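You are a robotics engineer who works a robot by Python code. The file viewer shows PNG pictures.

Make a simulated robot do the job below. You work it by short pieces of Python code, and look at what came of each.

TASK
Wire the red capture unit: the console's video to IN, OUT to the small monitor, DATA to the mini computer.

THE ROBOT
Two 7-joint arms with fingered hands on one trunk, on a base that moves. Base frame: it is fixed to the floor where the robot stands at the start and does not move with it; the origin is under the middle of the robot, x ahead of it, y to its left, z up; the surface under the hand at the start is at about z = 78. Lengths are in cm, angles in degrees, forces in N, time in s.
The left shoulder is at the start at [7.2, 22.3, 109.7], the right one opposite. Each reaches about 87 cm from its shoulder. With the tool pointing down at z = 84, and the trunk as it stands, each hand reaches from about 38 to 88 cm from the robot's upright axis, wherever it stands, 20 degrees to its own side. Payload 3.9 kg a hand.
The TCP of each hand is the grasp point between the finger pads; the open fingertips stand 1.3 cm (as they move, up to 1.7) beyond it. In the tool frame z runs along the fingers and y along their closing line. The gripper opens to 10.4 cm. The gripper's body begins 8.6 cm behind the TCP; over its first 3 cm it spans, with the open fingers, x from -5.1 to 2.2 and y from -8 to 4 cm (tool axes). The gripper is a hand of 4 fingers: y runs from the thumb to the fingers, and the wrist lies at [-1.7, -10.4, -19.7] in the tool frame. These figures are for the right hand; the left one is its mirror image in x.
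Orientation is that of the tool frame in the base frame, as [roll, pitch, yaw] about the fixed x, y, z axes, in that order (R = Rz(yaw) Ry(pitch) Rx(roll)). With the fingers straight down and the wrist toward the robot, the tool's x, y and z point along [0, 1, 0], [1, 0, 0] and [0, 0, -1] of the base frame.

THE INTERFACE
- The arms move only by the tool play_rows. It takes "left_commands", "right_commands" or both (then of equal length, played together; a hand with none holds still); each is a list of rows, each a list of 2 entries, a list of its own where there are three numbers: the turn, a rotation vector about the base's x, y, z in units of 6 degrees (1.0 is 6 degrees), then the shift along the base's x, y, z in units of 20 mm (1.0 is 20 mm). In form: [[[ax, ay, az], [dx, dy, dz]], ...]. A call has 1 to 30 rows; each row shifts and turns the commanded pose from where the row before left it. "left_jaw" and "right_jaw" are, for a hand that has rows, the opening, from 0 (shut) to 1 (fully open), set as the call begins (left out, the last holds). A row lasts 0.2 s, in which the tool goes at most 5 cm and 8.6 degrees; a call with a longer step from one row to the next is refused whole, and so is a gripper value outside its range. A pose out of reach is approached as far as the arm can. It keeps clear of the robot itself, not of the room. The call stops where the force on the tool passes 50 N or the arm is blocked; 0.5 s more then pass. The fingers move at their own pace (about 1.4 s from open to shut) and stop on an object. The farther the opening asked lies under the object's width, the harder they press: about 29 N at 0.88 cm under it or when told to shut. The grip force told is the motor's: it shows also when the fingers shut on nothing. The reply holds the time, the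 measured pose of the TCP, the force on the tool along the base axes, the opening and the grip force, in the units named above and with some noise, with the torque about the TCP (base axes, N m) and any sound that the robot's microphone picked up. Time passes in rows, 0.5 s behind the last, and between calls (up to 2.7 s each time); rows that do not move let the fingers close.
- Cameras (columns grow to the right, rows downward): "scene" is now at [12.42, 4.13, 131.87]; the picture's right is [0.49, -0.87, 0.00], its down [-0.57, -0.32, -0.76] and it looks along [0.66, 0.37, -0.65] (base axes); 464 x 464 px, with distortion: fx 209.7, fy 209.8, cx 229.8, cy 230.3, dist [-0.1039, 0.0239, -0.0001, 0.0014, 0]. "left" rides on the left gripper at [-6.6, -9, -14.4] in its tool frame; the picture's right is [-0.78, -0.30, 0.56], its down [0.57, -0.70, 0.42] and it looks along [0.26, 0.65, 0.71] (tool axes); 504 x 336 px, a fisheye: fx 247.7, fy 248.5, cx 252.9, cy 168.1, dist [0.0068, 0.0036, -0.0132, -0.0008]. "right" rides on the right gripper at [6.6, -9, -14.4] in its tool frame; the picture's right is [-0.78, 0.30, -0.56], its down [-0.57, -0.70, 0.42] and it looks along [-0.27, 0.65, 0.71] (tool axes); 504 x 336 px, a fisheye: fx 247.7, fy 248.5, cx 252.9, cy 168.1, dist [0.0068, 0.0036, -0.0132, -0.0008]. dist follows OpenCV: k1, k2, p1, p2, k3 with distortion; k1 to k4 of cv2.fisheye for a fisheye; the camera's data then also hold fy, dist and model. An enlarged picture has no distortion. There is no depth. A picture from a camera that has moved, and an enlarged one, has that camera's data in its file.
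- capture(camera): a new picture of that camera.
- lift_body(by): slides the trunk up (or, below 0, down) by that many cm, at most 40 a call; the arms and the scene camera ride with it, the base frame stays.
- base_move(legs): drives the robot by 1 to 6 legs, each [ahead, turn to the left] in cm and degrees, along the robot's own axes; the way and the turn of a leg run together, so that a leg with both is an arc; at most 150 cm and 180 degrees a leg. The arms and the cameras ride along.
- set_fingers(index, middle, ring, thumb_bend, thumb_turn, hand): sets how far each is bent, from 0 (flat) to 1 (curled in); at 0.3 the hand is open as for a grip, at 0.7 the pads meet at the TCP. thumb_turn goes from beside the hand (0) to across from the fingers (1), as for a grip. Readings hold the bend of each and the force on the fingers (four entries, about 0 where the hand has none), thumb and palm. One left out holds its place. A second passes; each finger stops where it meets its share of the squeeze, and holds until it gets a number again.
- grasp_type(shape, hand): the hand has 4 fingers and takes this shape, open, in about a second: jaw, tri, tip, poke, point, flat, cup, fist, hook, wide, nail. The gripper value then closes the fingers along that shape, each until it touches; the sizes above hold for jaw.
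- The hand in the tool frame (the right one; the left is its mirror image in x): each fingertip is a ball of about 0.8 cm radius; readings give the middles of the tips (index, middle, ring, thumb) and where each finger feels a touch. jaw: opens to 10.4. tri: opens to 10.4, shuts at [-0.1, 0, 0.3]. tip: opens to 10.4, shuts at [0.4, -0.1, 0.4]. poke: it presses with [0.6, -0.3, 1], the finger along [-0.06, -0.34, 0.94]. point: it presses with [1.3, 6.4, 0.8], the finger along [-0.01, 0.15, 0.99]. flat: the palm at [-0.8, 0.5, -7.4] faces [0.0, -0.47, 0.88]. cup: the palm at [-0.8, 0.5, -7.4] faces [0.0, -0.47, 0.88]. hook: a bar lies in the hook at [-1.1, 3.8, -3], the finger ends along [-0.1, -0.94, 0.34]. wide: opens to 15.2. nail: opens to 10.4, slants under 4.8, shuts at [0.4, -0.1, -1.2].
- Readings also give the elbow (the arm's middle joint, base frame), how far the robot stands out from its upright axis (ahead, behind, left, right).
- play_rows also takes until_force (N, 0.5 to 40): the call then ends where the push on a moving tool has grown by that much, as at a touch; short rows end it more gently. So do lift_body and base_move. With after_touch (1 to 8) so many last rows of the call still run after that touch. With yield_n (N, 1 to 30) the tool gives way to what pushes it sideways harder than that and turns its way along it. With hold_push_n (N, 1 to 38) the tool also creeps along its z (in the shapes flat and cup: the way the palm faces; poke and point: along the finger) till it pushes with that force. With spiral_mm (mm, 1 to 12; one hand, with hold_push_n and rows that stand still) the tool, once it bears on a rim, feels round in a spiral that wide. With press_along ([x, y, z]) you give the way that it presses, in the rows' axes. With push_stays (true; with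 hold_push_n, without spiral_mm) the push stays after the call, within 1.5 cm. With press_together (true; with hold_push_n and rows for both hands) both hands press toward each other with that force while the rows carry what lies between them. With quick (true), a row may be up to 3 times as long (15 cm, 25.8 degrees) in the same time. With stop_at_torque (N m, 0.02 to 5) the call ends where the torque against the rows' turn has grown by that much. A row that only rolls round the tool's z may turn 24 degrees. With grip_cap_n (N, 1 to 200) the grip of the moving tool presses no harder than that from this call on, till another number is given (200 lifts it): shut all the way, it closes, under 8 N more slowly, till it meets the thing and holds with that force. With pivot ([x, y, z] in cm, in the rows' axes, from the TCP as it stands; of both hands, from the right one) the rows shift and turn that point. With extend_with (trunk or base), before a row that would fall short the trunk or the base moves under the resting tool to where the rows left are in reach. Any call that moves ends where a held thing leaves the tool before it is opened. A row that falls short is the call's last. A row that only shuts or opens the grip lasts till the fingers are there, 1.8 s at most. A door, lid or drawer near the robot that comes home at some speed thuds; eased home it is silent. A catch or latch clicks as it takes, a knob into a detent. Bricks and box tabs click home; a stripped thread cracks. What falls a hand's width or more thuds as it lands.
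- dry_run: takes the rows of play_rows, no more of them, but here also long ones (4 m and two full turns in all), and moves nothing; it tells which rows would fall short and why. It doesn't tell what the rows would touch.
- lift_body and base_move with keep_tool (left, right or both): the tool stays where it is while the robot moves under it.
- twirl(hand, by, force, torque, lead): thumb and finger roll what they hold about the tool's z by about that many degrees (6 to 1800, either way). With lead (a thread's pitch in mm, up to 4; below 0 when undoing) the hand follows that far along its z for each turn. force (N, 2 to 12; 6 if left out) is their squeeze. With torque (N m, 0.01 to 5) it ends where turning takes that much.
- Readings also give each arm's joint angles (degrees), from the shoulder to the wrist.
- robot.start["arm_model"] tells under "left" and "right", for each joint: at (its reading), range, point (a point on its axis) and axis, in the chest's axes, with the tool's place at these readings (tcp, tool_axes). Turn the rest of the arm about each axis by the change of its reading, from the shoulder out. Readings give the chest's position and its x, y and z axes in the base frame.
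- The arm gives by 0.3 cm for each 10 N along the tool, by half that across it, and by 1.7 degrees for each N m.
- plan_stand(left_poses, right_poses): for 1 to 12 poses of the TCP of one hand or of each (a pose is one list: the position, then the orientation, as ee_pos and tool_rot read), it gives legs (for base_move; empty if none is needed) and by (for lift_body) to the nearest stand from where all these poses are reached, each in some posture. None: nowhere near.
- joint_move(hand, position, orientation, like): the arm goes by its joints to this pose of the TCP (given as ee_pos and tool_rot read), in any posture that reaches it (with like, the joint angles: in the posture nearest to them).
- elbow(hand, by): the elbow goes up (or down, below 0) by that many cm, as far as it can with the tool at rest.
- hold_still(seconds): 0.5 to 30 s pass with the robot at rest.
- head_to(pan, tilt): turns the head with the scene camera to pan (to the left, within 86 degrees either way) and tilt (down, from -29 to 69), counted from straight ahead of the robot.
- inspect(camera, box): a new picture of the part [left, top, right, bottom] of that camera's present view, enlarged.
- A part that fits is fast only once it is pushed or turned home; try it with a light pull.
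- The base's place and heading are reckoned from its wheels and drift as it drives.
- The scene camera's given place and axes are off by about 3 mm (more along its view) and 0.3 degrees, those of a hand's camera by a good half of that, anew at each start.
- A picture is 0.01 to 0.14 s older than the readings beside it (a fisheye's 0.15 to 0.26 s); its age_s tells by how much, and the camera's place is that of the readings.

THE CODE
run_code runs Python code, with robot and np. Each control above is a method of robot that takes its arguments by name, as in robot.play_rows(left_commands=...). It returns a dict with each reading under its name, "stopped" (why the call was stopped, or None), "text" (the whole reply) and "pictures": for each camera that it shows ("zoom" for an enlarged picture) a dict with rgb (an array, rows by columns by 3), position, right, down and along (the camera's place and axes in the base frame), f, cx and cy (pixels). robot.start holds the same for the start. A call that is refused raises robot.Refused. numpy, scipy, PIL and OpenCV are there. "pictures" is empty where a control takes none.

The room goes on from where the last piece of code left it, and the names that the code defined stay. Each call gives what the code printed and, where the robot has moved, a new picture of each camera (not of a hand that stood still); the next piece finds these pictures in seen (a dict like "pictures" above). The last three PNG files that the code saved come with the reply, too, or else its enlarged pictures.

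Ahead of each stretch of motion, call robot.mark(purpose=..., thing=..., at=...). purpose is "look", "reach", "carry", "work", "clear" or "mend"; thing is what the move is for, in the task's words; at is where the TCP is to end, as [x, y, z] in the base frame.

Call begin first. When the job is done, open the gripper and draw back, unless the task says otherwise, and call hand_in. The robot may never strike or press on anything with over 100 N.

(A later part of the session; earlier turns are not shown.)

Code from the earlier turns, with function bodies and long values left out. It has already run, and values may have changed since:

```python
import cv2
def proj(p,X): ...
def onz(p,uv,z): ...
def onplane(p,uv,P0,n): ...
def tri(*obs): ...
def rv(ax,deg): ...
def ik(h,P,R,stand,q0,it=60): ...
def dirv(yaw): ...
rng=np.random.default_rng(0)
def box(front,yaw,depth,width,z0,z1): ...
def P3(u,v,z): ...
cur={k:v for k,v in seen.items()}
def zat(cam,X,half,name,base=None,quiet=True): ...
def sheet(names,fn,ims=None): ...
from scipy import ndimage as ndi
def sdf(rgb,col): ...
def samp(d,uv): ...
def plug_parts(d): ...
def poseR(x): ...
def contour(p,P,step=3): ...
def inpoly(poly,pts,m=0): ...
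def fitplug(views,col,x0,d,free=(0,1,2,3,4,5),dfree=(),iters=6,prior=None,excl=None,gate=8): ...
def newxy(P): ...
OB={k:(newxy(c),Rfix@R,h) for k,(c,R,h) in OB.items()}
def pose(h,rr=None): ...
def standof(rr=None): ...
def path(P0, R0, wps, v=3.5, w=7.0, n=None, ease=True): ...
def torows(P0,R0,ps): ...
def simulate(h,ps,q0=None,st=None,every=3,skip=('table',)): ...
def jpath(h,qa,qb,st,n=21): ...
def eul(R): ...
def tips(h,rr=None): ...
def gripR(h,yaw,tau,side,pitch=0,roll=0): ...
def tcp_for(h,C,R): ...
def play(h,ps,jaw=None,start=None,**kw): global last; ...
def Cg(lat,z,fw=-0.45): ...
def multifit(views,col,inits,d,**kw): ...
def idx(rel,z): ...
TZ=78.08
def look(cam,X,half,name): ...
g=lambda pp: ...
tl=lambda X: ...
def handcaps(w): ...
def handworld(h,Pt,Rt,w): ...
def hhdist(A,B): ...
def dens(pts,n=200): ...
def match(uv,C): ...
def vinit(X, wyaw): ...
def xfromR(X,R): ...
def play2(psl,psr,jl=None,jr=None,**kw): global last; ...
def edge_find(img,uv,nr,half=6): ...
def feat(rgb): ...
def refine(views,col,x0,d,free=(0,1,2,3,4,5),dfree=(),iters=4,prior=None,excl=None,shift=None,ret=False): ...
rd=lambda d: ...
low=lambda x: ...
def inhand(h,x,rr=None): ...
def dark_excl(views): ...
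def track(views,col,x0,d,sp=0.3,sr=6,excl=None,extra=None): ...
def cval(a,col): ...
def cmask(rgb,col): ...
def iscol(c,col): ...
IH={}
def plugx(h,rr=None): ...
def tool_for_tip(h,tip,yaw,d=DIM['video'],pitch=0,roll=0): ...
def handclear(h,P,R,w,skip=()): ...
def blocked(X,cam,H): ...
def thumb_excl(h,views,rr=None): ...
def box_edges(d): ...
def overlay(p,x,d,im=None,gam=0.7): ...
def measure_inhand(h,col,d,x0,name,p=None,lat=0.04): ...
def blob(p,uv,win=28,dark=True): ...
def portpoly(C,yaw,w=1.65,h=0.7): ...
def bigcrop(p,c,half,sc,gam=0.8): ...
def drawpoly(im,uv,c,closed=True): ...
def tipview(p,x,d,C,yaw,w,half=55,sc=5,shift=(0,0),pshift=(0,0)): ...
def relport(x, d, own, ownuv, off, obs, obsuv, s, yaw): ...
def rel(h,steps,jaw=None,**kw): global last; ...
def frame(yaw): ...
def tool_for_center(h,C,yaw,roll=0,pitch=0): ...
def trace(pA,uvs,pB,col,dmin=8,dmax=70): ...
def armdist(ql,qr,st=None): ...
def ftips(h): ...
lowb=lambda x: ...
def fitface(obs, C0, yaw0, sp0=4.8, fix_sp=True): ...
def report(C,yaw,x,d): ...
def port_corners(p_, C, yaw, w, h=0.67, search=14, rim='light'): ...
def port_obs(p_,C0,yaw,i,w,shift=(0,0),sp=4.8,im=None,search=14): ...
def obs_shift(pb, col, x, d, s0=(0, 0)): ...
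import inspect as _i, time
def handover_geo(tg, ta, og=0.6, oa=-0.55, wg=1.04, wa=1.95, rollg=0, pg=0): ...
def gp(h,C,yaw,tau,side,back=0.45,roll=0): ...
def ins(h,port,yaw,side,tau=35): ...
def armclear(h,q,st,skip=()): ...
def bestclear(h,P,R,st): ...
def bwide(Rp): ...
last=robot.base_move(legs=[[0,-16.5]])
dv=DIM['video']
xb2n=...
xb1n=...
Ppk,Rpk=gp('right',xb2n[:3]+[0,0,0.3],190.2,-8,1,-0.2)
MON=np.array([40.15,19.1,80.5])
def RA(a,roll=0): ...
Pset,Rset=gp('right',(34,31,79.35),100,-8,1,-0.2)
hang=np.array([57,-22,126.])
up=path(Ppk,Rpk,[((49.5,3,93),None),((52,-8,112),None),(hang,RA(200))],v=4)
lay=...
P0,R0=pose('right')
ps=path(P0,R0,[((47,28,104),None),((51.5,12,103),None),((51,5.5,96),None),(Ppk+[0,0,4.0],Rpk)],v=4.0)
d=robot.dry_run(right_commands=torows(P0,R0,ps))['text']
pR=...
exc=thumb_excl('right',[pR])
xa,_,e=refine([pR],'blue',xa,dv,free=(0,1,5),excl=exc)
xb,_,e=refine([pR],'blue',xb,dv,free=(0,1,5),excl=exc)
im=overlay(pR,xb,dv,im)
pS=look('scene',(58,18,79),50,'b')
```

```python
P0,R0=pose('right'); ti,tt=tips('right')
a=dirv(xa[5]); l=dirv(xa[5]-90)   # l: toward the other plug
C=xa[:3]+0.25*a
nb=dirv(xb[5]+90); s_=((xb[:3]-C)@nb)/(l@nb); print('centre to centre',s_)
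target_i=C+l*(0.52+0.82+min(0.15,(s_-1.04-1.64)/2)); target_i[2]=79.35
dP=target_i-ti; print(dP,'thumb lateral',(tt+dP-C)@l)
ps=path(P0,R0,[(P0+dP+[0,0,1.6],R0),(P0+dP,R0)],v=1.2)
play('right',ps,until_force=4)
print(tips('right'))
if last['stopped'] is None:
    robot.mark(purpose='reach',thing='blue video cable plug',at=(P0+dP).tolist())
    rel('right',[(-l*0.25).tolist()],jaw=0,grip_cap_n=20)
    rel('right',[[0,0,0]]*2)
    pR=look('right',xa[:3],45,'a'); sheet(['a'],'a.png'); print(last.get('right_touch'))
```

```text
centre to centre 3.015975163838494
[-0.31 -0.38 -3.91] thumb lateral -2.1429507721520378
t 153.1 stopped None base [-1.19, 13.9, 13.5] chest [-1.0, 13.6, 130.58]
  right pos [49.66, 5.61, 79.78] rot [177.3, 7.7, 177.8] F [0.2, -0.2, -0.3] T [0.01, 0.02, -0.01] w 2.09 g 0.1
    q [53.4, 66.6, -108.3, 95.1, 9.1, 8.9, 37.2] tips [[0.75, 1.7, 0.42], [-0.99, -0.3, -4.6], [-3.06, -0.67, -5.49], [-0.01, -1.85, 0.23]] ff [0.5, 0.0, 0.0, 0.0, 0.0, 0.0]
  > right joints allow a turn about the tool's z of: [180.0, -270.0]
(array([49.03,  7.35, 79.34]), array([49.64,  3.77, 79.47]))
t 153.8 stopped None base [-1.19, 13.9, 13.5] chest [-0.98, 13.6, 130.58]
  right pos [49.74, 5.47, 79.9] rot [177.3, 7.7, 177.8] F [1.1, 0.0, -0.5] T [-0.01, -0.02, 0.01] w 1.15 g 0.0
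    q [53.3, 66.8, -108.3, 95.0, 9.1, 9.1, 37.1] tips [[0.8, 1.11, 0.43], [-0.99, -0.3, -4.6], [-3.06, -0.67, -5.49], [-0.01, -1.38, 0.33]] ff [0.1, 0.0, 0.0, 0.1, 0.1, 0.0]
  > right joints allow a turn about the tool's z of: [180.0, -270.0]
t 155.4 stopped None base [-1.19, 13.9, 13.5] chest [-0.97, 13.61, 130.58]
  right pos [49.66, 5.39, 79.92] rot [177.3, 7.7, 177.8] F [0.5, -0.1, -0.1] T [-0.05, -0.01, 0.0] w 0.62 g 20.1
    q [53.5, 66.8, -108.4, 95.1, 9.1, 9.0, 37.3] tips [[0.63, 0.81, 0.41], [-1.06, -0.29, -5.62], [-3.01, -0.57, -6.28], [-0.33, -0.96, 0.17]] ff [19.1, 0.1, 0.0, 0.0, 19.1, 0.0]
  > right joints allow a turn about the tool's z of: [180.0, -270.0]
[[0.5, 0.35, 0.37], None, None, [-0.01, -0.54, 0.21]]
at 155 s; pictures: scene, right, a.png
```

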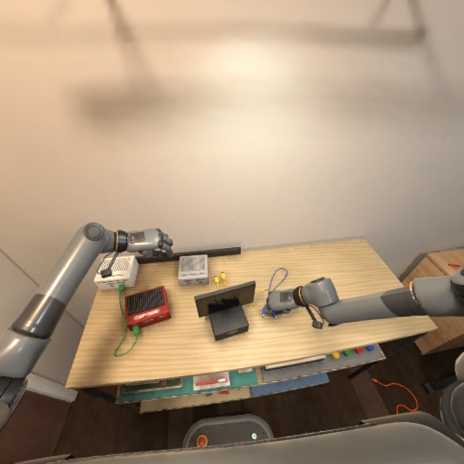

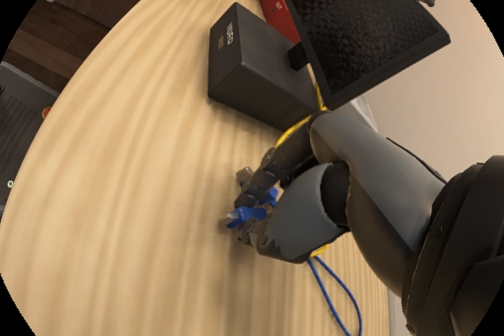

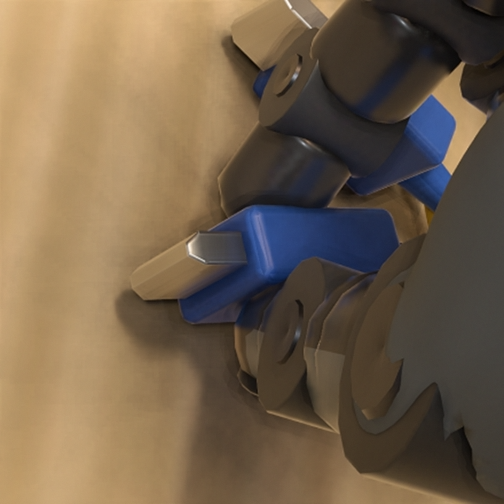

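```python
x,e,p,im=measure_inhand('right','blue',dv,np.r_[xa[:3]+[0,-0.3,0],90,0,200],'a'); print(x,e)
IH['right']=inhand('right',x)
P0,R0=pose('right')
robot.mark(purpose='carry',thing='blue video cable',at=[57,-22,126])
ps=path(P0,R0,[((48.6,4.3,86),None),((48,0,97),None),((49.5,-6,108),R0)],v=3.0)
simulate('right',ps,every=4)
play('right',ps)
pS=look('scene',(55,5,88),70,'b'); sheet(None,'a.png',[im,np.array(pS['rgb'])])
```

```text
spread [0.   0.   0.   0.03 0.09 0.02] tips in plug [0.6  0.29 0.93] [ 0.84  0.28 -1.09]
[ 50.13   5.74  79.29  98.25  -1.8  211.83] (0.24, 83)
0 [49.5  5.3 80.9] [  54   68 -109   97    7    9   39] err 0.0 m 38 [(5.2, 'screen', 'palm'), (7.5, 'monbase', 'curl')]
4 [48.2  2.8 90.7] [  71   84 -119  111   -7   12   56] err 0.0 m 27 [(7.2, 'screen', 'curl'), (13.0, 'monbase', 'curl')]
8 [ 48.2  -1.8 100.7] [  72  102 -108  115  -33   29   81] err 0.0 m 28 [(12.7, 'screen', 'curl'), (23.2, 'monbase', 'curl')]
12 [ 49.5  -6.  108. ] [ 68 111 -94 114 -33  44  85] err 0.0 m 30 [(19.8, 'screen', 'curl'), (31.6, 'monbase', 'curl')]
t 158.4 stopped None base [-1.19, 13.9, 13.5] chest [-0.97, 13.62, 130.94]
  right pos [49.57, -5.88, 107.87] rot [177.4, 7.4, 177.7] F [0.1, -0.7, 0.1] T [-0.01, -0.01, -0.02] w 0.57 g 20.1
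    q [88.9, 111.1, -116.4, 113.1, -34.9, 43.3, 84.9] tips [[0.83, 0.97, 0.36], [-1.14, -0.2, -5.69], [-3.01, -0.48, -6.44], [-0.12, -1.01, 0.14]] ff [21.0, 0.0, 0.0, 0.1, 21.0, 0.1]
  > right joints allow a turn about the tool's z of: [40.0, -290.0]
at 160 s; pictures: scene, right, a.png
```

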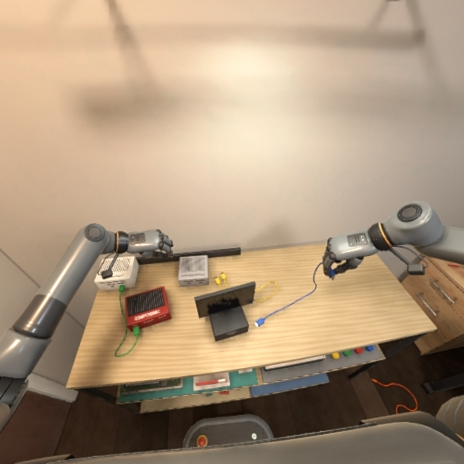

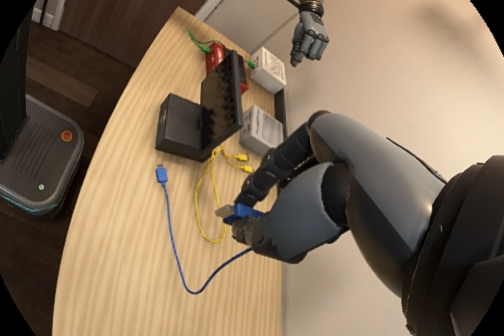

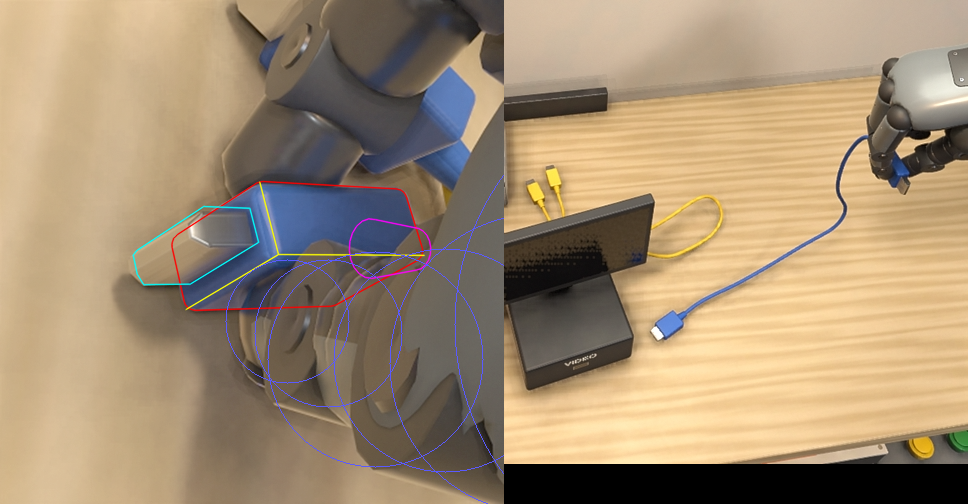

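```python
cur.update(seen)
x,e,p,im=measure_inhand('right','blue',dv,plugx('right'),'a'); print(x,e); IH['right']=inhand('right',x)
P0,R0=pose('right')
hang=np.array([53,-20,125.5])
ps=path(P0,R0,[((52.3,-17,116),None),(hang,R0)],v=2.8)
simulate('right',ps,every=3)
print(robot.dry_run(right_commands=torows(P0,R0,ps))['text'])
play('right',ps)
pS=look('scene',(56,-16,85),60,'b'); pR=look('right',(57,-17,82),60,'c'); sheet(None,'a.png',[im,np.array(pS['rgb']),np.array(pR['rgb'])])
```

```text
spread [ 0.28  0.16  0.18  4.58 13.98  8.61] tips in plug [ 0.37 -0.05  1.17] [ 0.03  0.12 -1.  ]
[  49.47   -5.91  107.56   91.65    3.14 -165.94] (0.22, 79)
0 [ 49.8  -6.7 108.2] [  83  111 -110  112  -34   45   84] err 0.0 m 31 [(20.5, 'screen', 'curl'), (32.2, 'monbase', 'curl')]
3 [ 51.3 -13.  111.6] [  75  115 -100  104  -30   56   79] err 0.0 m 31 [(27.7, 'screen', 'curl'), (33.9, 'wall', 'curl')]
6 [ 52.5 -17.9 117.6] [ 73 117 -91  96 -29  68  79] err 0.0 m 29 [(34.2, 'wall', 'curl'), (35.2, 'screen', 'curl')]
9 [ 53.  -19.9 124.6] [ 73 117 -83  88 -30  79  83] err 0.0 m 29 [(34.4, 'wall', 'curl'), (41.3, 'screen', 'curl')]
10 [ 53.  -20.  125.5] [ 73 117 -81  87 -30  81  84] err 0.0 m 29 [(34.4, 'wall', 'curl'), (42.0, 'screen', 'curl')]
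every row is in reach
right fingertips at the last pose, as now bent (base frame): [[52.3, -19.1, 125.1], [53.3, -20.5, 131.3], [55.1, -20.9, 132.3], [52.9, -21.1, 125.3]]
t 163.2 stopped None base [-1.19, 13.9, 13.5] chest [-0.94, 13.63, 130.5]
  right pos [52.98, -20.12, 125.57] rot [177.4, 7.4, 177.7] F [0.3, -0.5, 0.5] T [0.0, 0.01, 0.0] w 0.58 g 19.9
    q [94.4, 117.1, -99.4, 86.6, -34.0, 82.3, 86.0] tips [[0.83, 0.97, 0.36], [-1.14, -0.2, -5.69], [-3.01, -0.48, -6.44], [-0.01, -1.14, 0.22]] ff [20.0, 0.0, 0.0, 0.0, 20.1, 0.0]
  > right joints allow a turn about the tool's z of: [70.0, -270.0]
at 166 s; pictures: scene, right, a.png
```

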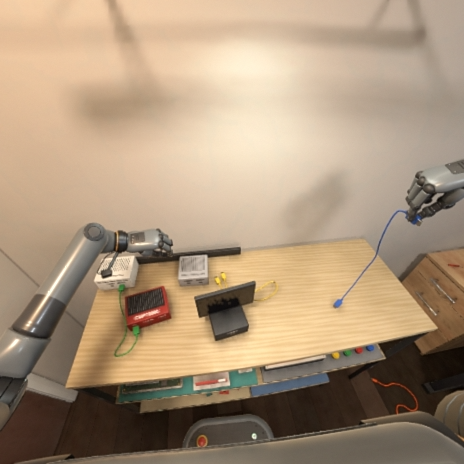

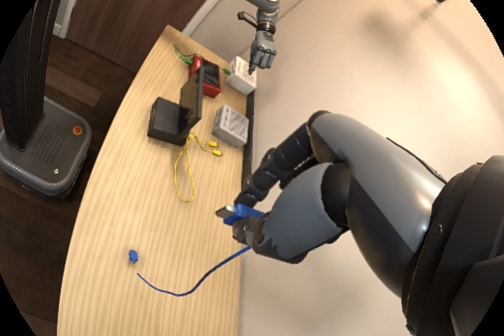

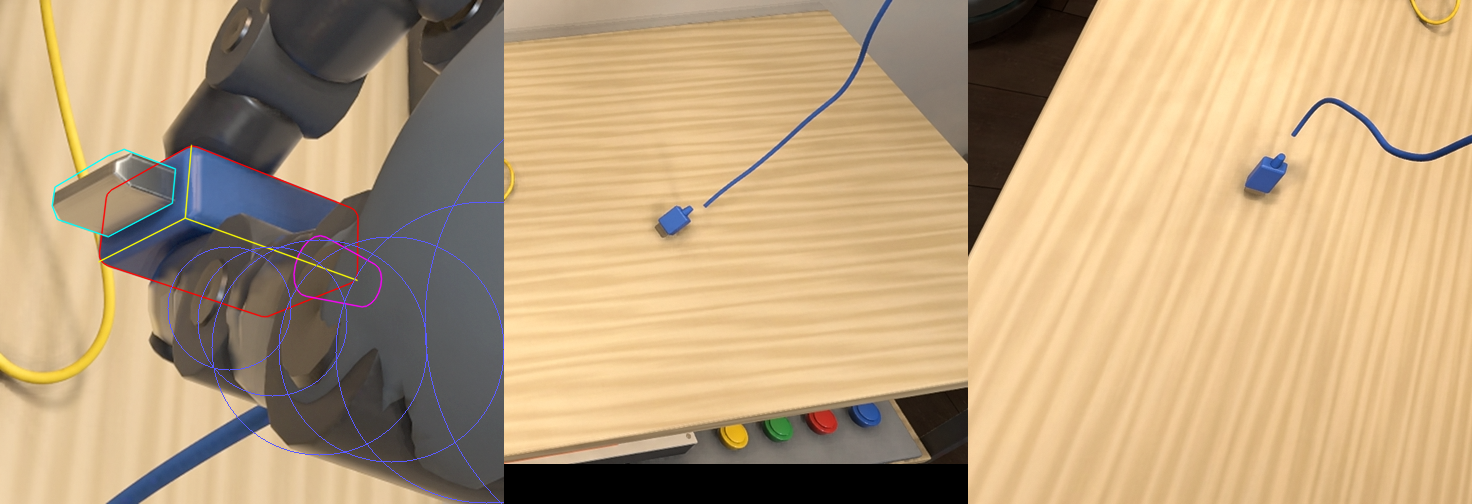

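```python
cur.update(seen)
Xb=tri([(pS,(674-504,221)),(pR,(1265-968,175))]) if False else None
try:
    print(tri(pS,(170,221),pR,(297,175)))
    print('boot',tri(pS,(187,208),pR,(313,156)),'cord end',tri(pS,(201,206),pR,(325,135)))
except Exception as e: print(e)
c=onz(pS,(170,221),80.5); print(c)
p1=look('scene',c,18,'b'); p2=look('right',c,22,'c'); sheet(['b','c'],'a.png')
```

```text
too many values to unpack (expected 2)
[ 57.93 -12.95  80.5 ]
at 168 s; pictures: a.png
```

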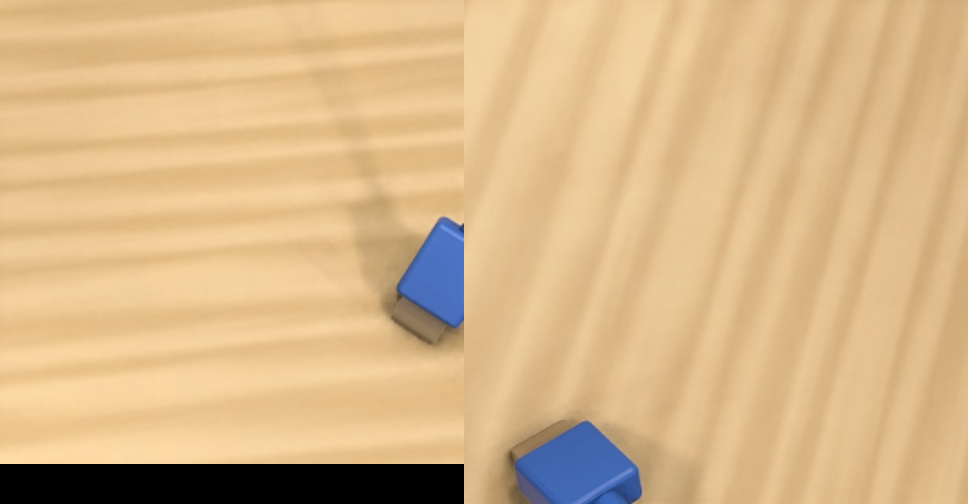

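```python
c=np.array([57.5,-17,80.5])
p1=look('scene',c,35,'b'); p2=look('right',c,45,'c'); sheet(['b','c'],'a.png')
def cen_(p,col='blue'):
    m=ndi.binary_opening(cmask(p['rgb'],col)>0,iterations=7); lb,n=ndi.label(m); k=1+np.argmax(ndi.sum(m,lb,range(1,n+1))); v,u=ndi.center_of_mass(lb==k); return (u,v)
print(cen_(p1),cen_(p2)); print(tri((p1,cen_(p1)),(p2,cen_(p2))))
```

```text
(np.float64(267.5640625), np.float64(228.82239583333333)) (np.float64(270.5414676508901), np.float64(263.287451150673))
(array([ 57.76, -19.8 ,  80.22]), [0.03, 0.03])
at 168 s; pictures: a.png
```

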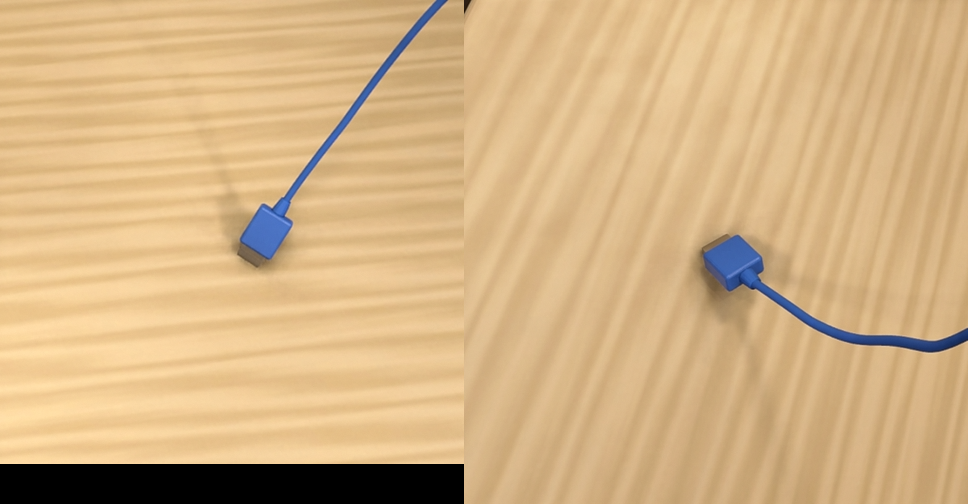

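```python
inits=[np.array(xfromR(np.array([57.76,-19.8,80.22]),poseR([0,0,0,0,pt,yw]))) for pt in (60,80) for yw in (100,130,160)]
xB,e=multifit([p1,p2],'blue',inits,dv); print(xB,e); RB=poseR(xB); print('axis',RB[:,0],'wide',RB[:,1],np.degrees(np.arctan2(RB[1,1],RB[0,1])))
sheet(None,'a.png',[overlay(p1,xB,dv),overlay(p2,xB,dv)])
xA=plugx('right'); print(xA,bwide(poseR(xA)))
```

```text
[ 57.68 -19.73  80.07  -1.89  53.88 145.07] (0.5, 146)
axis [-0.48  0.34 -0.81] wide [-0.55 -0.83 -0.02] -123.40660297399546
[  52.88  -20.15  125.26   91.65    3.14 -165.94] 15.710935719430678
at 168 s; pictures: a.png
```

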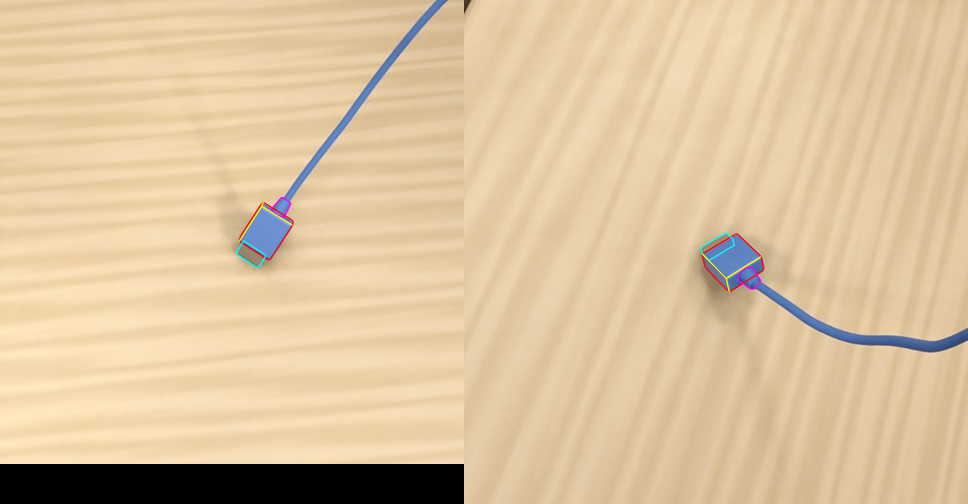

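```python
def transport(w,ts):
    for t0,t1 in zip(ts[:-1],ts[1:]):
        ax=np.cross(t0,t1); s=np.linalg.norm(ax)
        if s>1e-9: w=rv(ax/s,np.degrees(np.arctan2(s,t0@t1)))@w
    return w
def twist(a,rollA,b,lam):
    RA_=poseR([0,0,0,rollA,0,a]); t0=-RA_[:,0]; t2=dirv(b); mid=t0+t2; mid/=np.linalg.norm(mid)
    m=mid*np.sin(lam*np.pi/2)+np.array([0,0,-1.])*np.cos(lam*np.pi/2)
    w=transport(RA_[:,1],[t0,m,t2]); wb=dirv(b+90)
    return (np.degrees(np.arctan2(np.cross(w,wb)@t2,w@wb))+90)%180-90
for k in np.linspace(0,0.95,8): print(round(k,2),round(twist(194-94*k,90,-50-15*k,k)))
print('roll 60',twist(100,60,-65,1),'roll 120',twist(100,120,-65,1))
P0,R0=pose('right')
def tA(C,a,roll=90):
    return tool_for_center('right',C,a,roll=roll)
Pset,Rset=tA((32,35.5,TZ+1.15),98,90)
R1=R0; R2=tA((0,0,0),175)[1]; R3=tA((0,0,0),140)[1]; R4=tA((0,0,0),112)[1]
lay=path(P0,R0,[((50.5,-12,126),None),((48,-3,121.5),R1),((46.5,2,111),None),((43,5.5,98),R2),((37,11,88),R3),((33,19,84),R4),((31.5,29,82),None),(Pset+[0,0,1.0],Rset)],v=3.6)
print(len(lay)); q=simulate('right',lay,every=2)
print([ (np.round(P).astype(int).tolist(),handclear('right',P,R,1.1,skip=('table',))[0]) for P,R in lay[10::2]])
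print(Rset, armdist(last['left_joint angles'],q))
```

```text
0.0 -26
0.14 -47
0.27 -62
0.41 -74
0.54 -82
0.68 -87
0.81 90
0.95 90
roll 60 60.0 roll 120 -60.00000000000002
29
0 [ 52.6 -19.  125.7] [ 93 117 -97  89 -34  81  88] err 0.0 m 29 [(34.4, 'wall', 'curl'), (41.4, 'screen', 'curl')]
2 [ 50.9 -13.2 126. ] [ 91 119 -92 100 -35  75  95] err 0.0 m 28 [(34.4, 'wall', 'curl'), (37.6, 'screen', 'curl')]
4 [ 49.1  -6.8 124.4] [ 88 118 -89 110 -37  67 103] err 0.0 m 28 [(32.5, 'screen', 'curl'), (34.3, 'wall', 'curl')]
6 [ 47.7  -1.8 119.9] [ 84 116 -89 119 -40  55 108] err 0.0 m 25 [(26.2, 'screen', 'curl'), (34.1, 'wall', 'curl')]
8 [ 46.9   1.1 113.7] [ 77 112 -90 123 -46  41 114] err 0.0 m 20 [(19.5, 'screen', 'curl'), (33.4, 'monbase', 'curl')]
10 [ 45.7   3.1 107.2] [ 70 107 -92 126 -54  28 122] err 0.0 m 18 [(13.2, 'screen', 'curl'), (26.6, 'monbase', 'curl')]
12 [ 43.9   4.6 100.7] [ 65 100 -96 125 -70  17 138] err 0.0 m 18 [(8.4, 'screen', 'curl'), (19.8, 'monbase', 'curl')]
14 [41.9  6.5 95.5] [  16   86  -43  126 -114   29  171] err 3.2 m 1 [(6.4, 'screen', 'curl'), (14.3, 'monbase', 'curl')]
16 [39.5  8.4 91.4] [ -24   28   -6  129 -146   61  159] err 0.0 m 13 [(7.4, 'screen', 'curl'), (10.0, 'monbase', 'curl')]
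18 [37.1 10.9 88.1] [ -39   -3   -9  131 -163   57  149] err 2.7 m 1 [(7.8, 'monbase', 'curl'), (8.5, 'screen', 'curl')]
20 [34.9 14.3 85.8] [ -61  -22  -21  128 -163   41  137] err 6.9 m 1 [(7.9, 'monbase', 'curl'), (10.7, 'screen', 'curl')]
22 [33.1 18.5 84.1] [ -65  -22  -38  124 -163   23  134] err 17.5 m 1 [(6.1, 'screen', 'curl'), (12.4, 'monbase', 'curl')]
24 [31.8 24.9 82.8] [-49 -22 -45  93 -82 -46  57] err 3.4 m 1 [(4.2, 'monbase', 'curl'), (9.9, 'screen', 'palm')]
26 [31.6 31.7 81.4] [-16 -16 -56  77 -62 -75  79] err 0.0 m 6 [(4.3, 'monbase', 'curl'), (6.8, 'screen', 'curl')]
28 [32.  35.4 80.5] [  0 -17 -63  67 -48 -85  91] err 0.0 m 6 [(7.0, 'screen', 'palm'), (7.1, 'monbase', 'curl')]
[([46, 3, 107], (12.5, 'screen', 'idx3')), ([44, 5, 101], (8.9, 'screen', 'mid1')), ([42, 6, 96], (6.9, 'screen', 'mid1')), ([39, 8, 91], (7.7, 'screen', 'ring1')), ([37, 11, 88], (6.0, 'monbase', 'idx3')), ([35, 14, 86], (5.0, 'monbase', 'idx2')), ([33, 19, 84], (3.7, 'monbase', 'idx2')), ([32, 25, 83], (3.0, 'monbase', 'mid1')), ([32, 32, 81], (4.9, 'monbase', 'ring1')), ([32, 35, 81], (6.9, 'screen', 'mid1'))]
[[ 0.15  0.99  0.05]
 [ 0.99 -0.14 -0.08]
 [-0.07  0.06 -1.  ]] (15.05, 'elbow', 'wrist')
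at 168 s; pictures: none, as the robot has not moved
```

```python
def simq(h,ps,q0=None,st=None,it=10):
    st=st or standof(); q=np.array(q0 if q0 is not None else last[h+'_joint angles'],float); mm=99; ee=0; jump=0; Q=[]
    for P,R in ps:
        q2,e,m,pts=ik(h,P,R,st,q,it); jump=max(jump,np.abs(q2-q).max()); q=q2; mm=min(mm,m); ee=max(ee,e); Q.append(q)
    return mm,ee,jump,Q
def oA(a,roll,pitch=0): return tool_for_center('right',(0,0,0),a,roll=roll,pitch=pitch)[1]
Pset,Rset=tool_for_center('right',(32,35,TZ+1.25),98,roll=112)
def mk(v):
    return path(P0,R0,[((50.5,-12,126),None),((48,-4,121.5),oA(194,92+v[6],v[7])),((46.5,0,111),None),((44,3,98),oA(185+v[0],95+v[1],v[2])),((38.5,9.5,88),oA(150+v[3],105+v[4],v[5])),((33.5,18.5,84),oA(115,110)),((31.3,28,82.3),None),(Pset+[0,0,1.0],Rset)],v=3.8)
res=[]; t0=time.time()
for k in range(60):
    v=rng.normal(0,1,8)*[12,10,12,12,8,10,6,6]*(k>0); ps=mk(v); mm,ee,jump,Q=simq('right',ps); res.append((round(min(mm,25)-0.3*max(0,jump-20)-20*ee-0.03*np.abs(v).sum(),1),round(mm),round(ee,1),round(jump),len(ps),np.round(v)))
    if time.time()-t0>50: break
res.sort(key=lambda r:-r[0])
for r_ in res[:5]: print(r_)
lay=mk(res[0][-1]); q=simulate('right',lay,every=2)
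print([ (np.round(P).astype(int).tolist(),handclear('right',P,R,1.1,skip=('table',))[0]) for P,R in lay[10::2]], handclear('right',Pset,Rset,1.1))
```

```text
(np.float64(9.3), 11, np.float64(0.0), 16, 29, array([-12., -10.,  22.,   5.,  -8.,   1.,   9.,  -5.]))
(np.float64(8.6), 11, np.float64(0.0), 20, 32, array([  6.,  -1.,  19.,   9.,  -8., -15.,   1.,   7.]))
(np.float64(6.5), 9, np.float64(0.0), 17, 31, array([-3., -2., 31., 19.,  2.,  7., -2., -2.]))
(np.float64(6.1), 9, np.float64(0.0), 20, 35, array([ 20., -15.,  22.,   8.,  -8., -22.,   0.,  10.]))
(np.float64(6.0), 9, np.float64(0.0), 17, 30, array([-15.,  -9.,  21.,   9.,   5.,  -0.,  -2.,  -0.]))
0 [ 52.6 -18.9 125.7] [ 93 117 -97  89 -35  82  88] err 0.0 m 29 [(34.4, 'wall', 'curl'), (41.3, 'screen', 'curl')]
2 [ 50.7 -12.7 126. ] [ 91 116 -90  99 -40  78 101] err 0.0 m 30 [(34.2, 'wall', 'curl'), (37.0, 'screen', 'curl')]
4 [ 48.7  -6.2 123.6] [ 90 112 -86 108 -46  73 113] err 0.0 m 34 [(31.0, 'screen', 'curl'), (34.1, 'wall', 'palm')]
6 [ 47.4  -2.1 117.8] [ 84 113 -87 119 -51  57 119] err 0.0 m 25 [(24.1, 'screen', 'curl'), (34.3, 'wall', 'curl')]
8 [ 46.5   0.  110.8] [ 75 115 -92 128 -56  32 117] err 0.0 m 15 [(17.7, 'screen', 'curl'), (30.9, 'monbase', 'curl')]
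10 [ 45.3   1.6 103.7] [ 63 112 -97 133 -63   6 116] err 0.0 m 11 [(12.3, 'screen', 'curl'), (24.1, 'monbase', 'curl')]
12 [43.7  3.3 97.1] [  51  100 -103  132  -56  -20  101] err 0.0 m 11 [(9.1, 'screen', 'curl'), (17.5, 'monbase', 'curl')]
14 [41.5  5.8 92.3] [  49   88 -106  134  -26  -34   81] err 0.0 m 9 [(7.7, 'screen', 'curl'), (11.8, 'monbase', 'curl')]
16 [38.8  9.  88.4] [  47   75 -104  133   -7  -46   76] err 0.0 m 10 [(6.8, 'monbase', 'curl'), (7.3, 'screen', 'curl')]
18 [37.  11.7 86.6] [ 43  64 -99 131   2 -63  80] err 0.0 m 12 [(4.9, 'monbase', 'curl'), (7.5, 'screen', 'palm')]
20 [35.3 14.6 85.3] [ 39  51 -93 127   8 -78  87] err 0.0 m 16 [(3.8, 'monbase', 'curl'), (7.6, 'screen', 'palm')]
22 [33.8 17.8 84.2] [ 37  39 -89 121  15 -90  95] err 0.0 m 23 [(3.0, 'monbase', 'curl'), (6.7, 'screen', 'palm')]
24 [31.9 23.8 83. ] [ 39  25 -89 109  20 -97 103] err 0.0 m 18 [(1.6, 'monbase', 'curl'), (5.4, 'screen', 'palm')]
26 [31.4 31.  81.6] [ 43  10 -88  93  27 -97 110] err 0.0 m 18 [(3.4, 'monbase', 'curl'), (4.3, 'screen', 'palm')]
28 [32.1 34.9 80.6] [ 47   2 -89  81  32 -94 112] err 0.0 m 20 [(4.0, 'screen', 'palm'), (6.2, 'monbase', 'curl')]
[([45, 2, 104], (11.9, 'screen', 'idx3')), ([44, 3, 97], (9.4, 'screen', 'mid1')), ([41, 6, 92], (7.9, 'screen', 'mid1')), ([39, 9, 88], (5.9, 'monbase', 'idx3')), ([37, 12, 87], (4.8, 'monbase', 'idx2')), ([35, 15, 85], (3.8, 'monbase', 'idx2')), ([34, 18, 84], (2.7, 'monbase', 'idx2')), ([32, 24, 83], (1.7, 'monbase', 'mid1')), ([31, 31, 82], (3.7, 'monbase', 'ring1')), ([32, 35, 81], (3.8, 'screen', 'palmB'))] [(0.1, 'table', 'idx3'), (3.8, 'screen', 'palmB'), (6.4, 'monbase', 'ring1')]
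at 168 s; pictures: none, as the robot has not moved
```

```python
v=res[0][-1]
lay=path(P0,R0,[((50.5,-12,126),None),((48,-4,121.5),oA(194,92+v[6],v[7])),((46.5,0,111),None),((44,3,98),oA(185+v[0],95+v[1],v[2])),((38.5,9.5,89),oA(150+v[3],105+v[4],v[5]))],v=3.5)
print(len(lay),simq('right',lay)[:3])
d=robot.dry_run(right_commands=torows(P0,R0,lay))['text']; print(d)
if d.startswith('every'):
    robot.mark(purpose='carry',thing='blue video cable',at=Pset.tolist())
    play('right',lay)
    pS=look('scene',(50,-5,80),60,'b'); sheet(['b'],'a.png')
```

```text
19 (np.float64(10.244041755364691), np.float64(0.00013883218520215646), np.float64(15.74010986991707))
every row is in reach
right fingertips at the last pose, as now bent (base frame): [[38.6, 10.7, 88.5], [38.9, 9.4, 94.8], [40.1, 8.0, 95.7], [37.8, 8.7, 88.9]]
t 171.9 stopped None base [-1.19, 13.9, 13.5] chest [-0.95, 13.64, 130.53]
  right pos [38.43, 9.63, 88.96] rot [-176.7, 6.8, 139.3] F [-0.7, -0.3, 0.0] T [0.02, -0.02, -0.01] w 0.54 g 20.2
    q [69.3, 71.2, -125.2, 133.3, -7.9, -45.9, 91.3] tips [[0.64, 0.8, 0.39], [-1.14, -0.2, -5.69], [-3.01, -0.48, -6.44], [-0.01, -1.14, 0.22]] ff [18.2, 0.0, 0.1, 0.0, 18.3, 0.0]
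  > right joints allow a turn about the tool's z of: [100.0, -250.0]
at 172 s; pictures: scene, right, a.png
```

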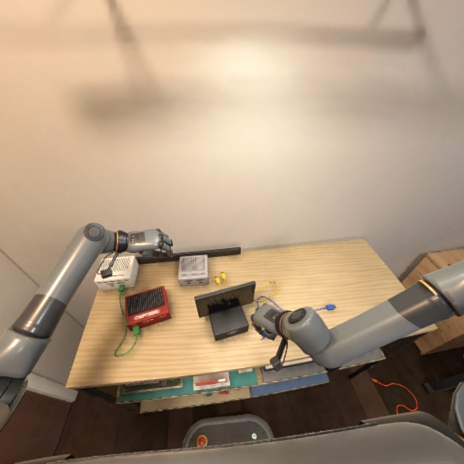

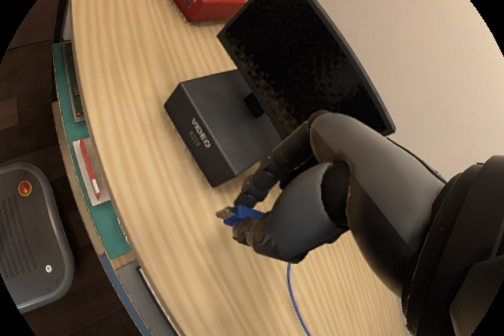

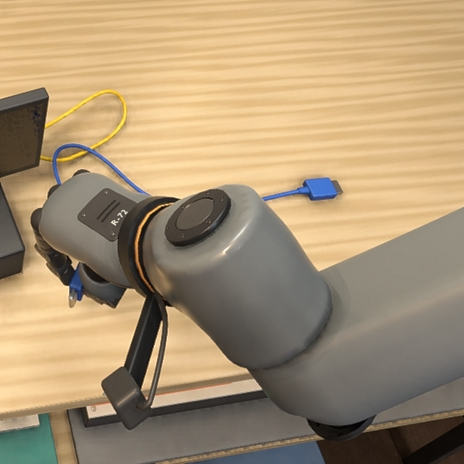

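```python
cur.update(seen)
pR=look('right',MON,55,'c'); pS=look('scene',MON,25,'b')
imR=g(pR).copy(); imS=g(pS).copy()
obs=port_obs(pR,MON,27.5,0,1.65,im=imR,search=25)+port_obs(pS,MON,27.5,0,1.65,im=imS,search=20)
fm=fitface(obs,MON,27.5)
sheet(None,'a.png',[imR,imS])
PL0,RL0=pose('left'); P0,R0=pose('right')
PLa,RLa=gp('left',(32.3,35,TZ+1.0),98,35,1)
print(PLa, eul(RLa) if 'eul' in globals() else '')
```

```text
port 0 score 25.0 moved [ -4.4 -18.2]
 port 0 score 14.1 moved [ 11.2 -17.8]
face [38.98 18.6  82.56 27.93  4.8   0.68] res 30.4 9.2
[32.36 34.71 79.64] [170.42898407228952, -33.840724973418155, 113.10246558814322]
at 172 s; pictures: a.png
```

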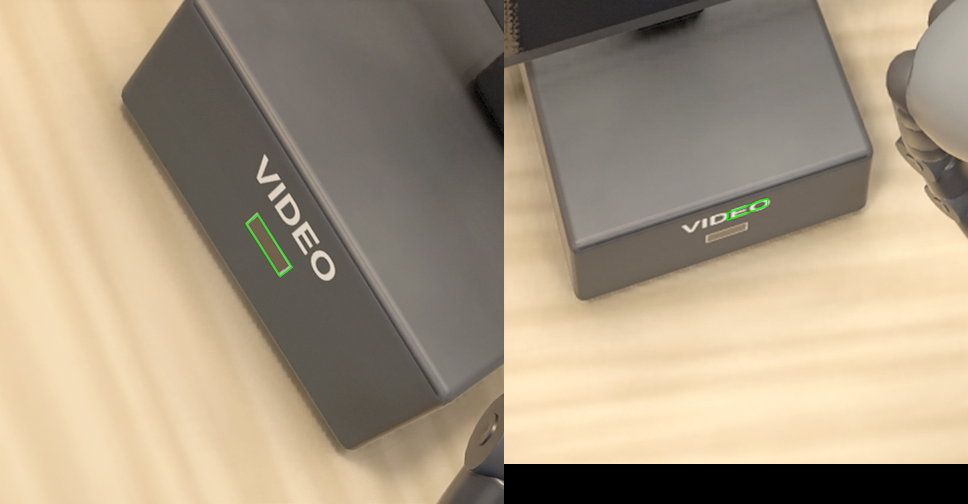

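```python
A_=onz(pR,(122,103),TZ+0.1); B_=onz(pR,(344,449),TZ+0.1); print(A_,B_,np.degrees(np.arctan2(*(A_-B_)[[1,0]]))-90,np.linalg.norm(A_-B_))
A2=onz(pS,(578-504,299),TZ+0.1); B2=onz(pS,(866-504,207),TZ+0.1); print(A2,B2,np.degrees(np.arctan2(*(A2-B2)[[1,0]]))-90)
print(tri((pR,(269,245)),(pS,(727-504,232.5))))
ymon=np.degrees(np.arctan2(*(A_-B_)[[1,0]]))-90
print(onplane(pR,(269,245),(A_+B_)/2,dirv(ymon)),onplane(pS,(727-504,232.5),(A2+B2)/2,dirv(ymon)))
```

```text
[37.64 24.76 78.18] [42.78 14.42 78.18] 26.467225843217875 11.550469652321308
[37.49 24.85 78.18] [42.57 14.15 78.18] 25.414183878675587
(array([39.7 , 19.35, 81.12]), [0.06, 0.06])
[40.17 19.67 80.42] [40.07 19.43 80.02]
at 172 s; pictures: none, as the robot has not moved
```

```python
MON=np.array([40.1,19.6,80.5]); ymon=26.3
OB['monbase']=box(MON[:2]+6.4*dirv(ymon)[:2],ymon,[6.5,5.95,2.88],80.62) if False else (np.r_[MON[:2]+6.45*dirv(ymon)[:2],80.62],OB['monbase'][1],OB['monbase'][2])
OB['screen']=(OB['screen'][0]+[0,0.3,0],OB['screen'][1],OB['screen'][2])
x,e,p,im=measure_inhand('right','blue',dv,plugx('right'),'a'); print(x,e,plugx('right')); IH['right']=inhand('right',x)
P0,R0=pose('right'); PL0,RL0=pose('left')
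Pset,Rset=tool_for_center('right',(32,35,TZ+1.7),98,roll=110)
psr=path(P0,R0,[((33.2,18.5,86),oA(115,112)),((30.8,28,84),None),(Pset+[-0.2,-1,1.2],Rset),(Pset,Rset)],v=3.2)
PLw,RLw=gp('left',(38,62,100),62,35,1)
psl=path(PL0,RL0,[((47,56,101.5),None),(PLw,RLw)],n=len(psr))
mm,ee,j,Qr=simq('right',psr); print(len(psr),mm,ee,j,np.round(Qr[-1])); mm,ee,j,Ql=simq('left',psl); print(mm,ee,j,np.round(Ql[-1]))
print(min(armdist(a_,b_) for a_,b_ in zip(Ql,Qr)),min(handclear('right',P,R,1.1,skip=('table',))[0] for P,R in psr),min(armclear('left',q,standof()) for q in Ql),min(armclear('right',q,standof()) for q in Qr))
sheet(None,'a.png',[im])
```

```text
spread [0.21 0.02 0.27 0.4  3.1  0.39] tips in plug [1.08 0.81 0.44] [ 1.3   0.59 -1.59]
[ 39.15   9.71  87.56 105.05 -12.65 161.2 ] (0.41, 68) [ 38.31   9.65  88.65  97.11   0.94 155.13]
15 4.546933352304833 3.646608453418978e-14 10.718319105009058 [  55.  -14.  -99.   63.   39. -103.  120.]
12.377696945978812 1.0156755609983806e-13 7.217893047748966 [-21.  39.  -0. 132.  16. -51. -16.]
(4.43, 'cam', 'wrist') (3.3, 'monbase', 'idx2') (18.9, 'wall', 'flange') (10.7, 'screen', 'flange')
at 172 s; pictures: a.png
```

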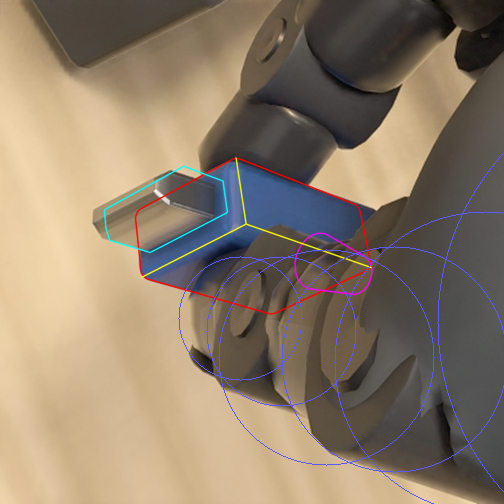

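```python
def measure_edge(h,col,d,x0,p):
    P,R=pose(h); t=last[h+'_touch']; ti,tt=tips(h); m=(2*P+R@(np.array(t[0])+np.array(t[3])))/2
    ex=lambda x:np.array([(poseR(x)[:,2]@(m-x[:3]))/0.04]); exc=thumb_excl(h,[p]); out=[]
    for dy,dp in ((0,0),(8,0),(-8,0),(0,8),(0,-8)):
        x,e=track([p],col,x0+np.array([0,0,0,0,dp,dy]),d,extra=ex,excl=exc,sr=10,sp=0.2); out.append((e[0]+30/e[1],x,e))
    out.sort(key=lambda o:o[0]); x,e=out[0][1:]; print(np.array([o[1] for o in out]).std(0),poseR(x).T@(ti-x[:3]),poseR(x).T@(tt-x[:3])); return x,e
x,e=measure_edge('right','blue',dv,np.array([38.31,9.65,88.65,97.11,0.94,155.13]),p); print(x,e); IH['right']=inhand('right',x)
sheet(None,'a.png',[overlay(p,x,dv)])
Pset,Rset=tool_for_center('right',(32,35,TZ+1.7),100,roll=108); print(Pset,Rset)
psr=path(P0,R0,[((33.2,18.5,86),oA(118,110)),((30.8,28,84),None),(Pset+[-0.2,-1,1.2],Rset),(Pset,Rset)],v=3.2)
PLw,RLw=gp('left',(41,66,101),55,35,1)
psl=path(PL0,RL0,[((48.5,57,101.5),None),(PLw,RLw)],n=len(psr))
mm,ee,j,Qr=simq('right',psr); print(len(psr),mm,ee,j,np.round(Qr[-1])); mm,ee,j,Ql=simq('left',psl); print(mm,ee,j,np.round(Ql[-1]))
print(min(armdist(a_,b_) for a_,b_ in zip(Ql,Qr)),min(handclear('right',P,R,1.1,skip=('table',))[0] for P,R in psr),min(armclear('left',q,standof()) for q in Ql),min(armclear('right',q,standof()) for q in Qr),handclear('right',Pset,Rset,1.1))
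```

```text
[0.08 0.02 0.13 0.79 1.56 0.58] [1.02 0.82 0.47] [ 1.18  0.69 -1.57]
[ 39.14   9.68  87.64 103.1   -7.45 160.37] (0.21, 80)
[31.68 35.78 81.03] [[ 0.17  0.98 -0.14]
 [ 0.95 -0.2  -0.25]
 [-0.27 -0.09 -0.96]]
14 9.914905063800404 3.9894322695618706e-14 10.017619758409289 [  55.   -8.  -99.   72.   37. -100.  122.]
19.93054520133593 3.484470046815121e-14 6.033445310158768 [-16.  47.   4. 124.  35. -47. -27.]
(10.64, 'cam', 'wrist') (3.3, 'monbase', 'idx2') (18.8, 'wall', 'flange') (10.5, 'screen', 'flange') [(1.7, 'table', 'idx3'), (6.4, 'screen', 'palmB'), (7.9, 'cap', 'idx1')]
at 172 s; pictures: a.png
```

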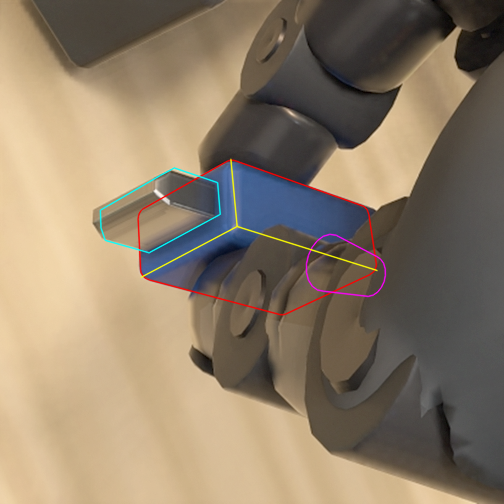

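```python
xo=np.array([38.31,9.65,88.65,97.11,0.94,155.13])
im1=overlay(p,xo,dv); 
for t_ in tips('right'): cv2.circle(im1,tuple(np.round(proj(p,t_)).astype(int).tolist()),int(p['f']*0.8/np.linalg.norm(t_-p['position'])),(0,255,0),1)
sheet(None,'a.png',[im1,g(p)]); print(last['right_touch'], p['position'], pose('right')[0]+pose('right')[1]@[6.6,-9,-14.4])
```

```text
[[0.63, 0.36, 0.51], None, None, [0.16, -0.66, 0.26]] [ 26.92   8.87 103.04] [ 26.81   8.87 102.97]
at 172 s; pictures: a.png
```

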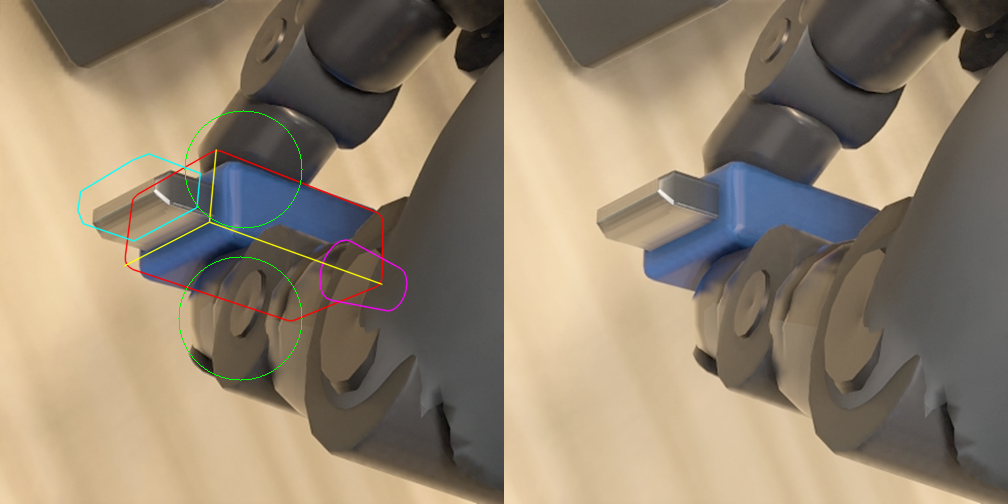

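```python
xo[:3]+=-0.25*dirv(155); IH['right']=inhand('right',xo)
Pset,Rset=tool_for_center('right',(32,35,TZ+1.75),100,roll=108)
psr=path(P0,R0,[((33.2,18.5,86),oA(118,110)),((30.8,28,84),None),(Pset+[-0.2,-1,1.2],Rset),(Pset,Rset)],v=3.2)
psl=path(PL0,RL0,[((48.5,57,101.5),None),(PLw,RLw)],n=len(psr))
mm,ee,j,Qr=simq('right',psr); print(len(psr),mm,ee,j,np.round(Qr[-1]),handclear('right',Pset,Rset,1.1))
robot.mark(purpose='carry',thing='blue video cable',at=Pset.tolist())
play2(psl,psr)
pS=look('scene',(40,15,79),80,'b'); pR=look('right',(32,35,79.5),60,'c'); sheet(['b','c'],'a.png')
```

```text
14 10.176862388627228 4.793331911090601e-14 8.58634159322007 [  59.    2. -101.   83.   42.  -87.  123.] [(0.7, 'table', 'idx3'), (4.3, 'screen', 'palmB'), (6.4, 'monbase', 'ring1')]
t 175.2 stopped None base [-1.19, 13.9, 13.5] chest [-0.98, 13.66, 130.79]
  left pos [40.94, 65.79, 101.63] rot [170.2, -34.0, 70.4] F [-0.9, 0.3, 0.1] T [-0.02, 0.02, 0.0] w 0.31 g 0.0
    q [-15.7, 45.8, 4.3, 123.9, 34.3, -47.5, -27.5] tips [[-0.76, 0.83, 0.46], [1.11, -0.32, -4.47], [3.04, -0.71, -5.42], [-0.04, -1.09, 0.27]] ff [0.0, 0.1, 0.1, 0.0, 0.1, 0.1]
  right pos [32.25, 35.06, 80.13] rot [-166.0, 8.9, 85.2] F [0.3, -0.2, 0.0] T [0.02, -0.04, 0.04] w 0.54 g 20.0
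    q [58.8, 1.6, -101.0, 82.0, 41.6, -87.5, 122.6] tips [[0.64, 0.8, 0.39], [-1.14, -0.2, -5.69], [-3.01, -0.48, -6.44], [-0.01, -1.14, 0.22]] ff [18.1, 0.1, 0.1, 0.1, 18.1, 0.1]
  > left joints allow a turn about the tool's z of: [210.0, -60.0]
  > right joints allow a turn about the tool's z of: [30.0, -160.0]
at 175 s; pictures: scene, right, left, a.png
```

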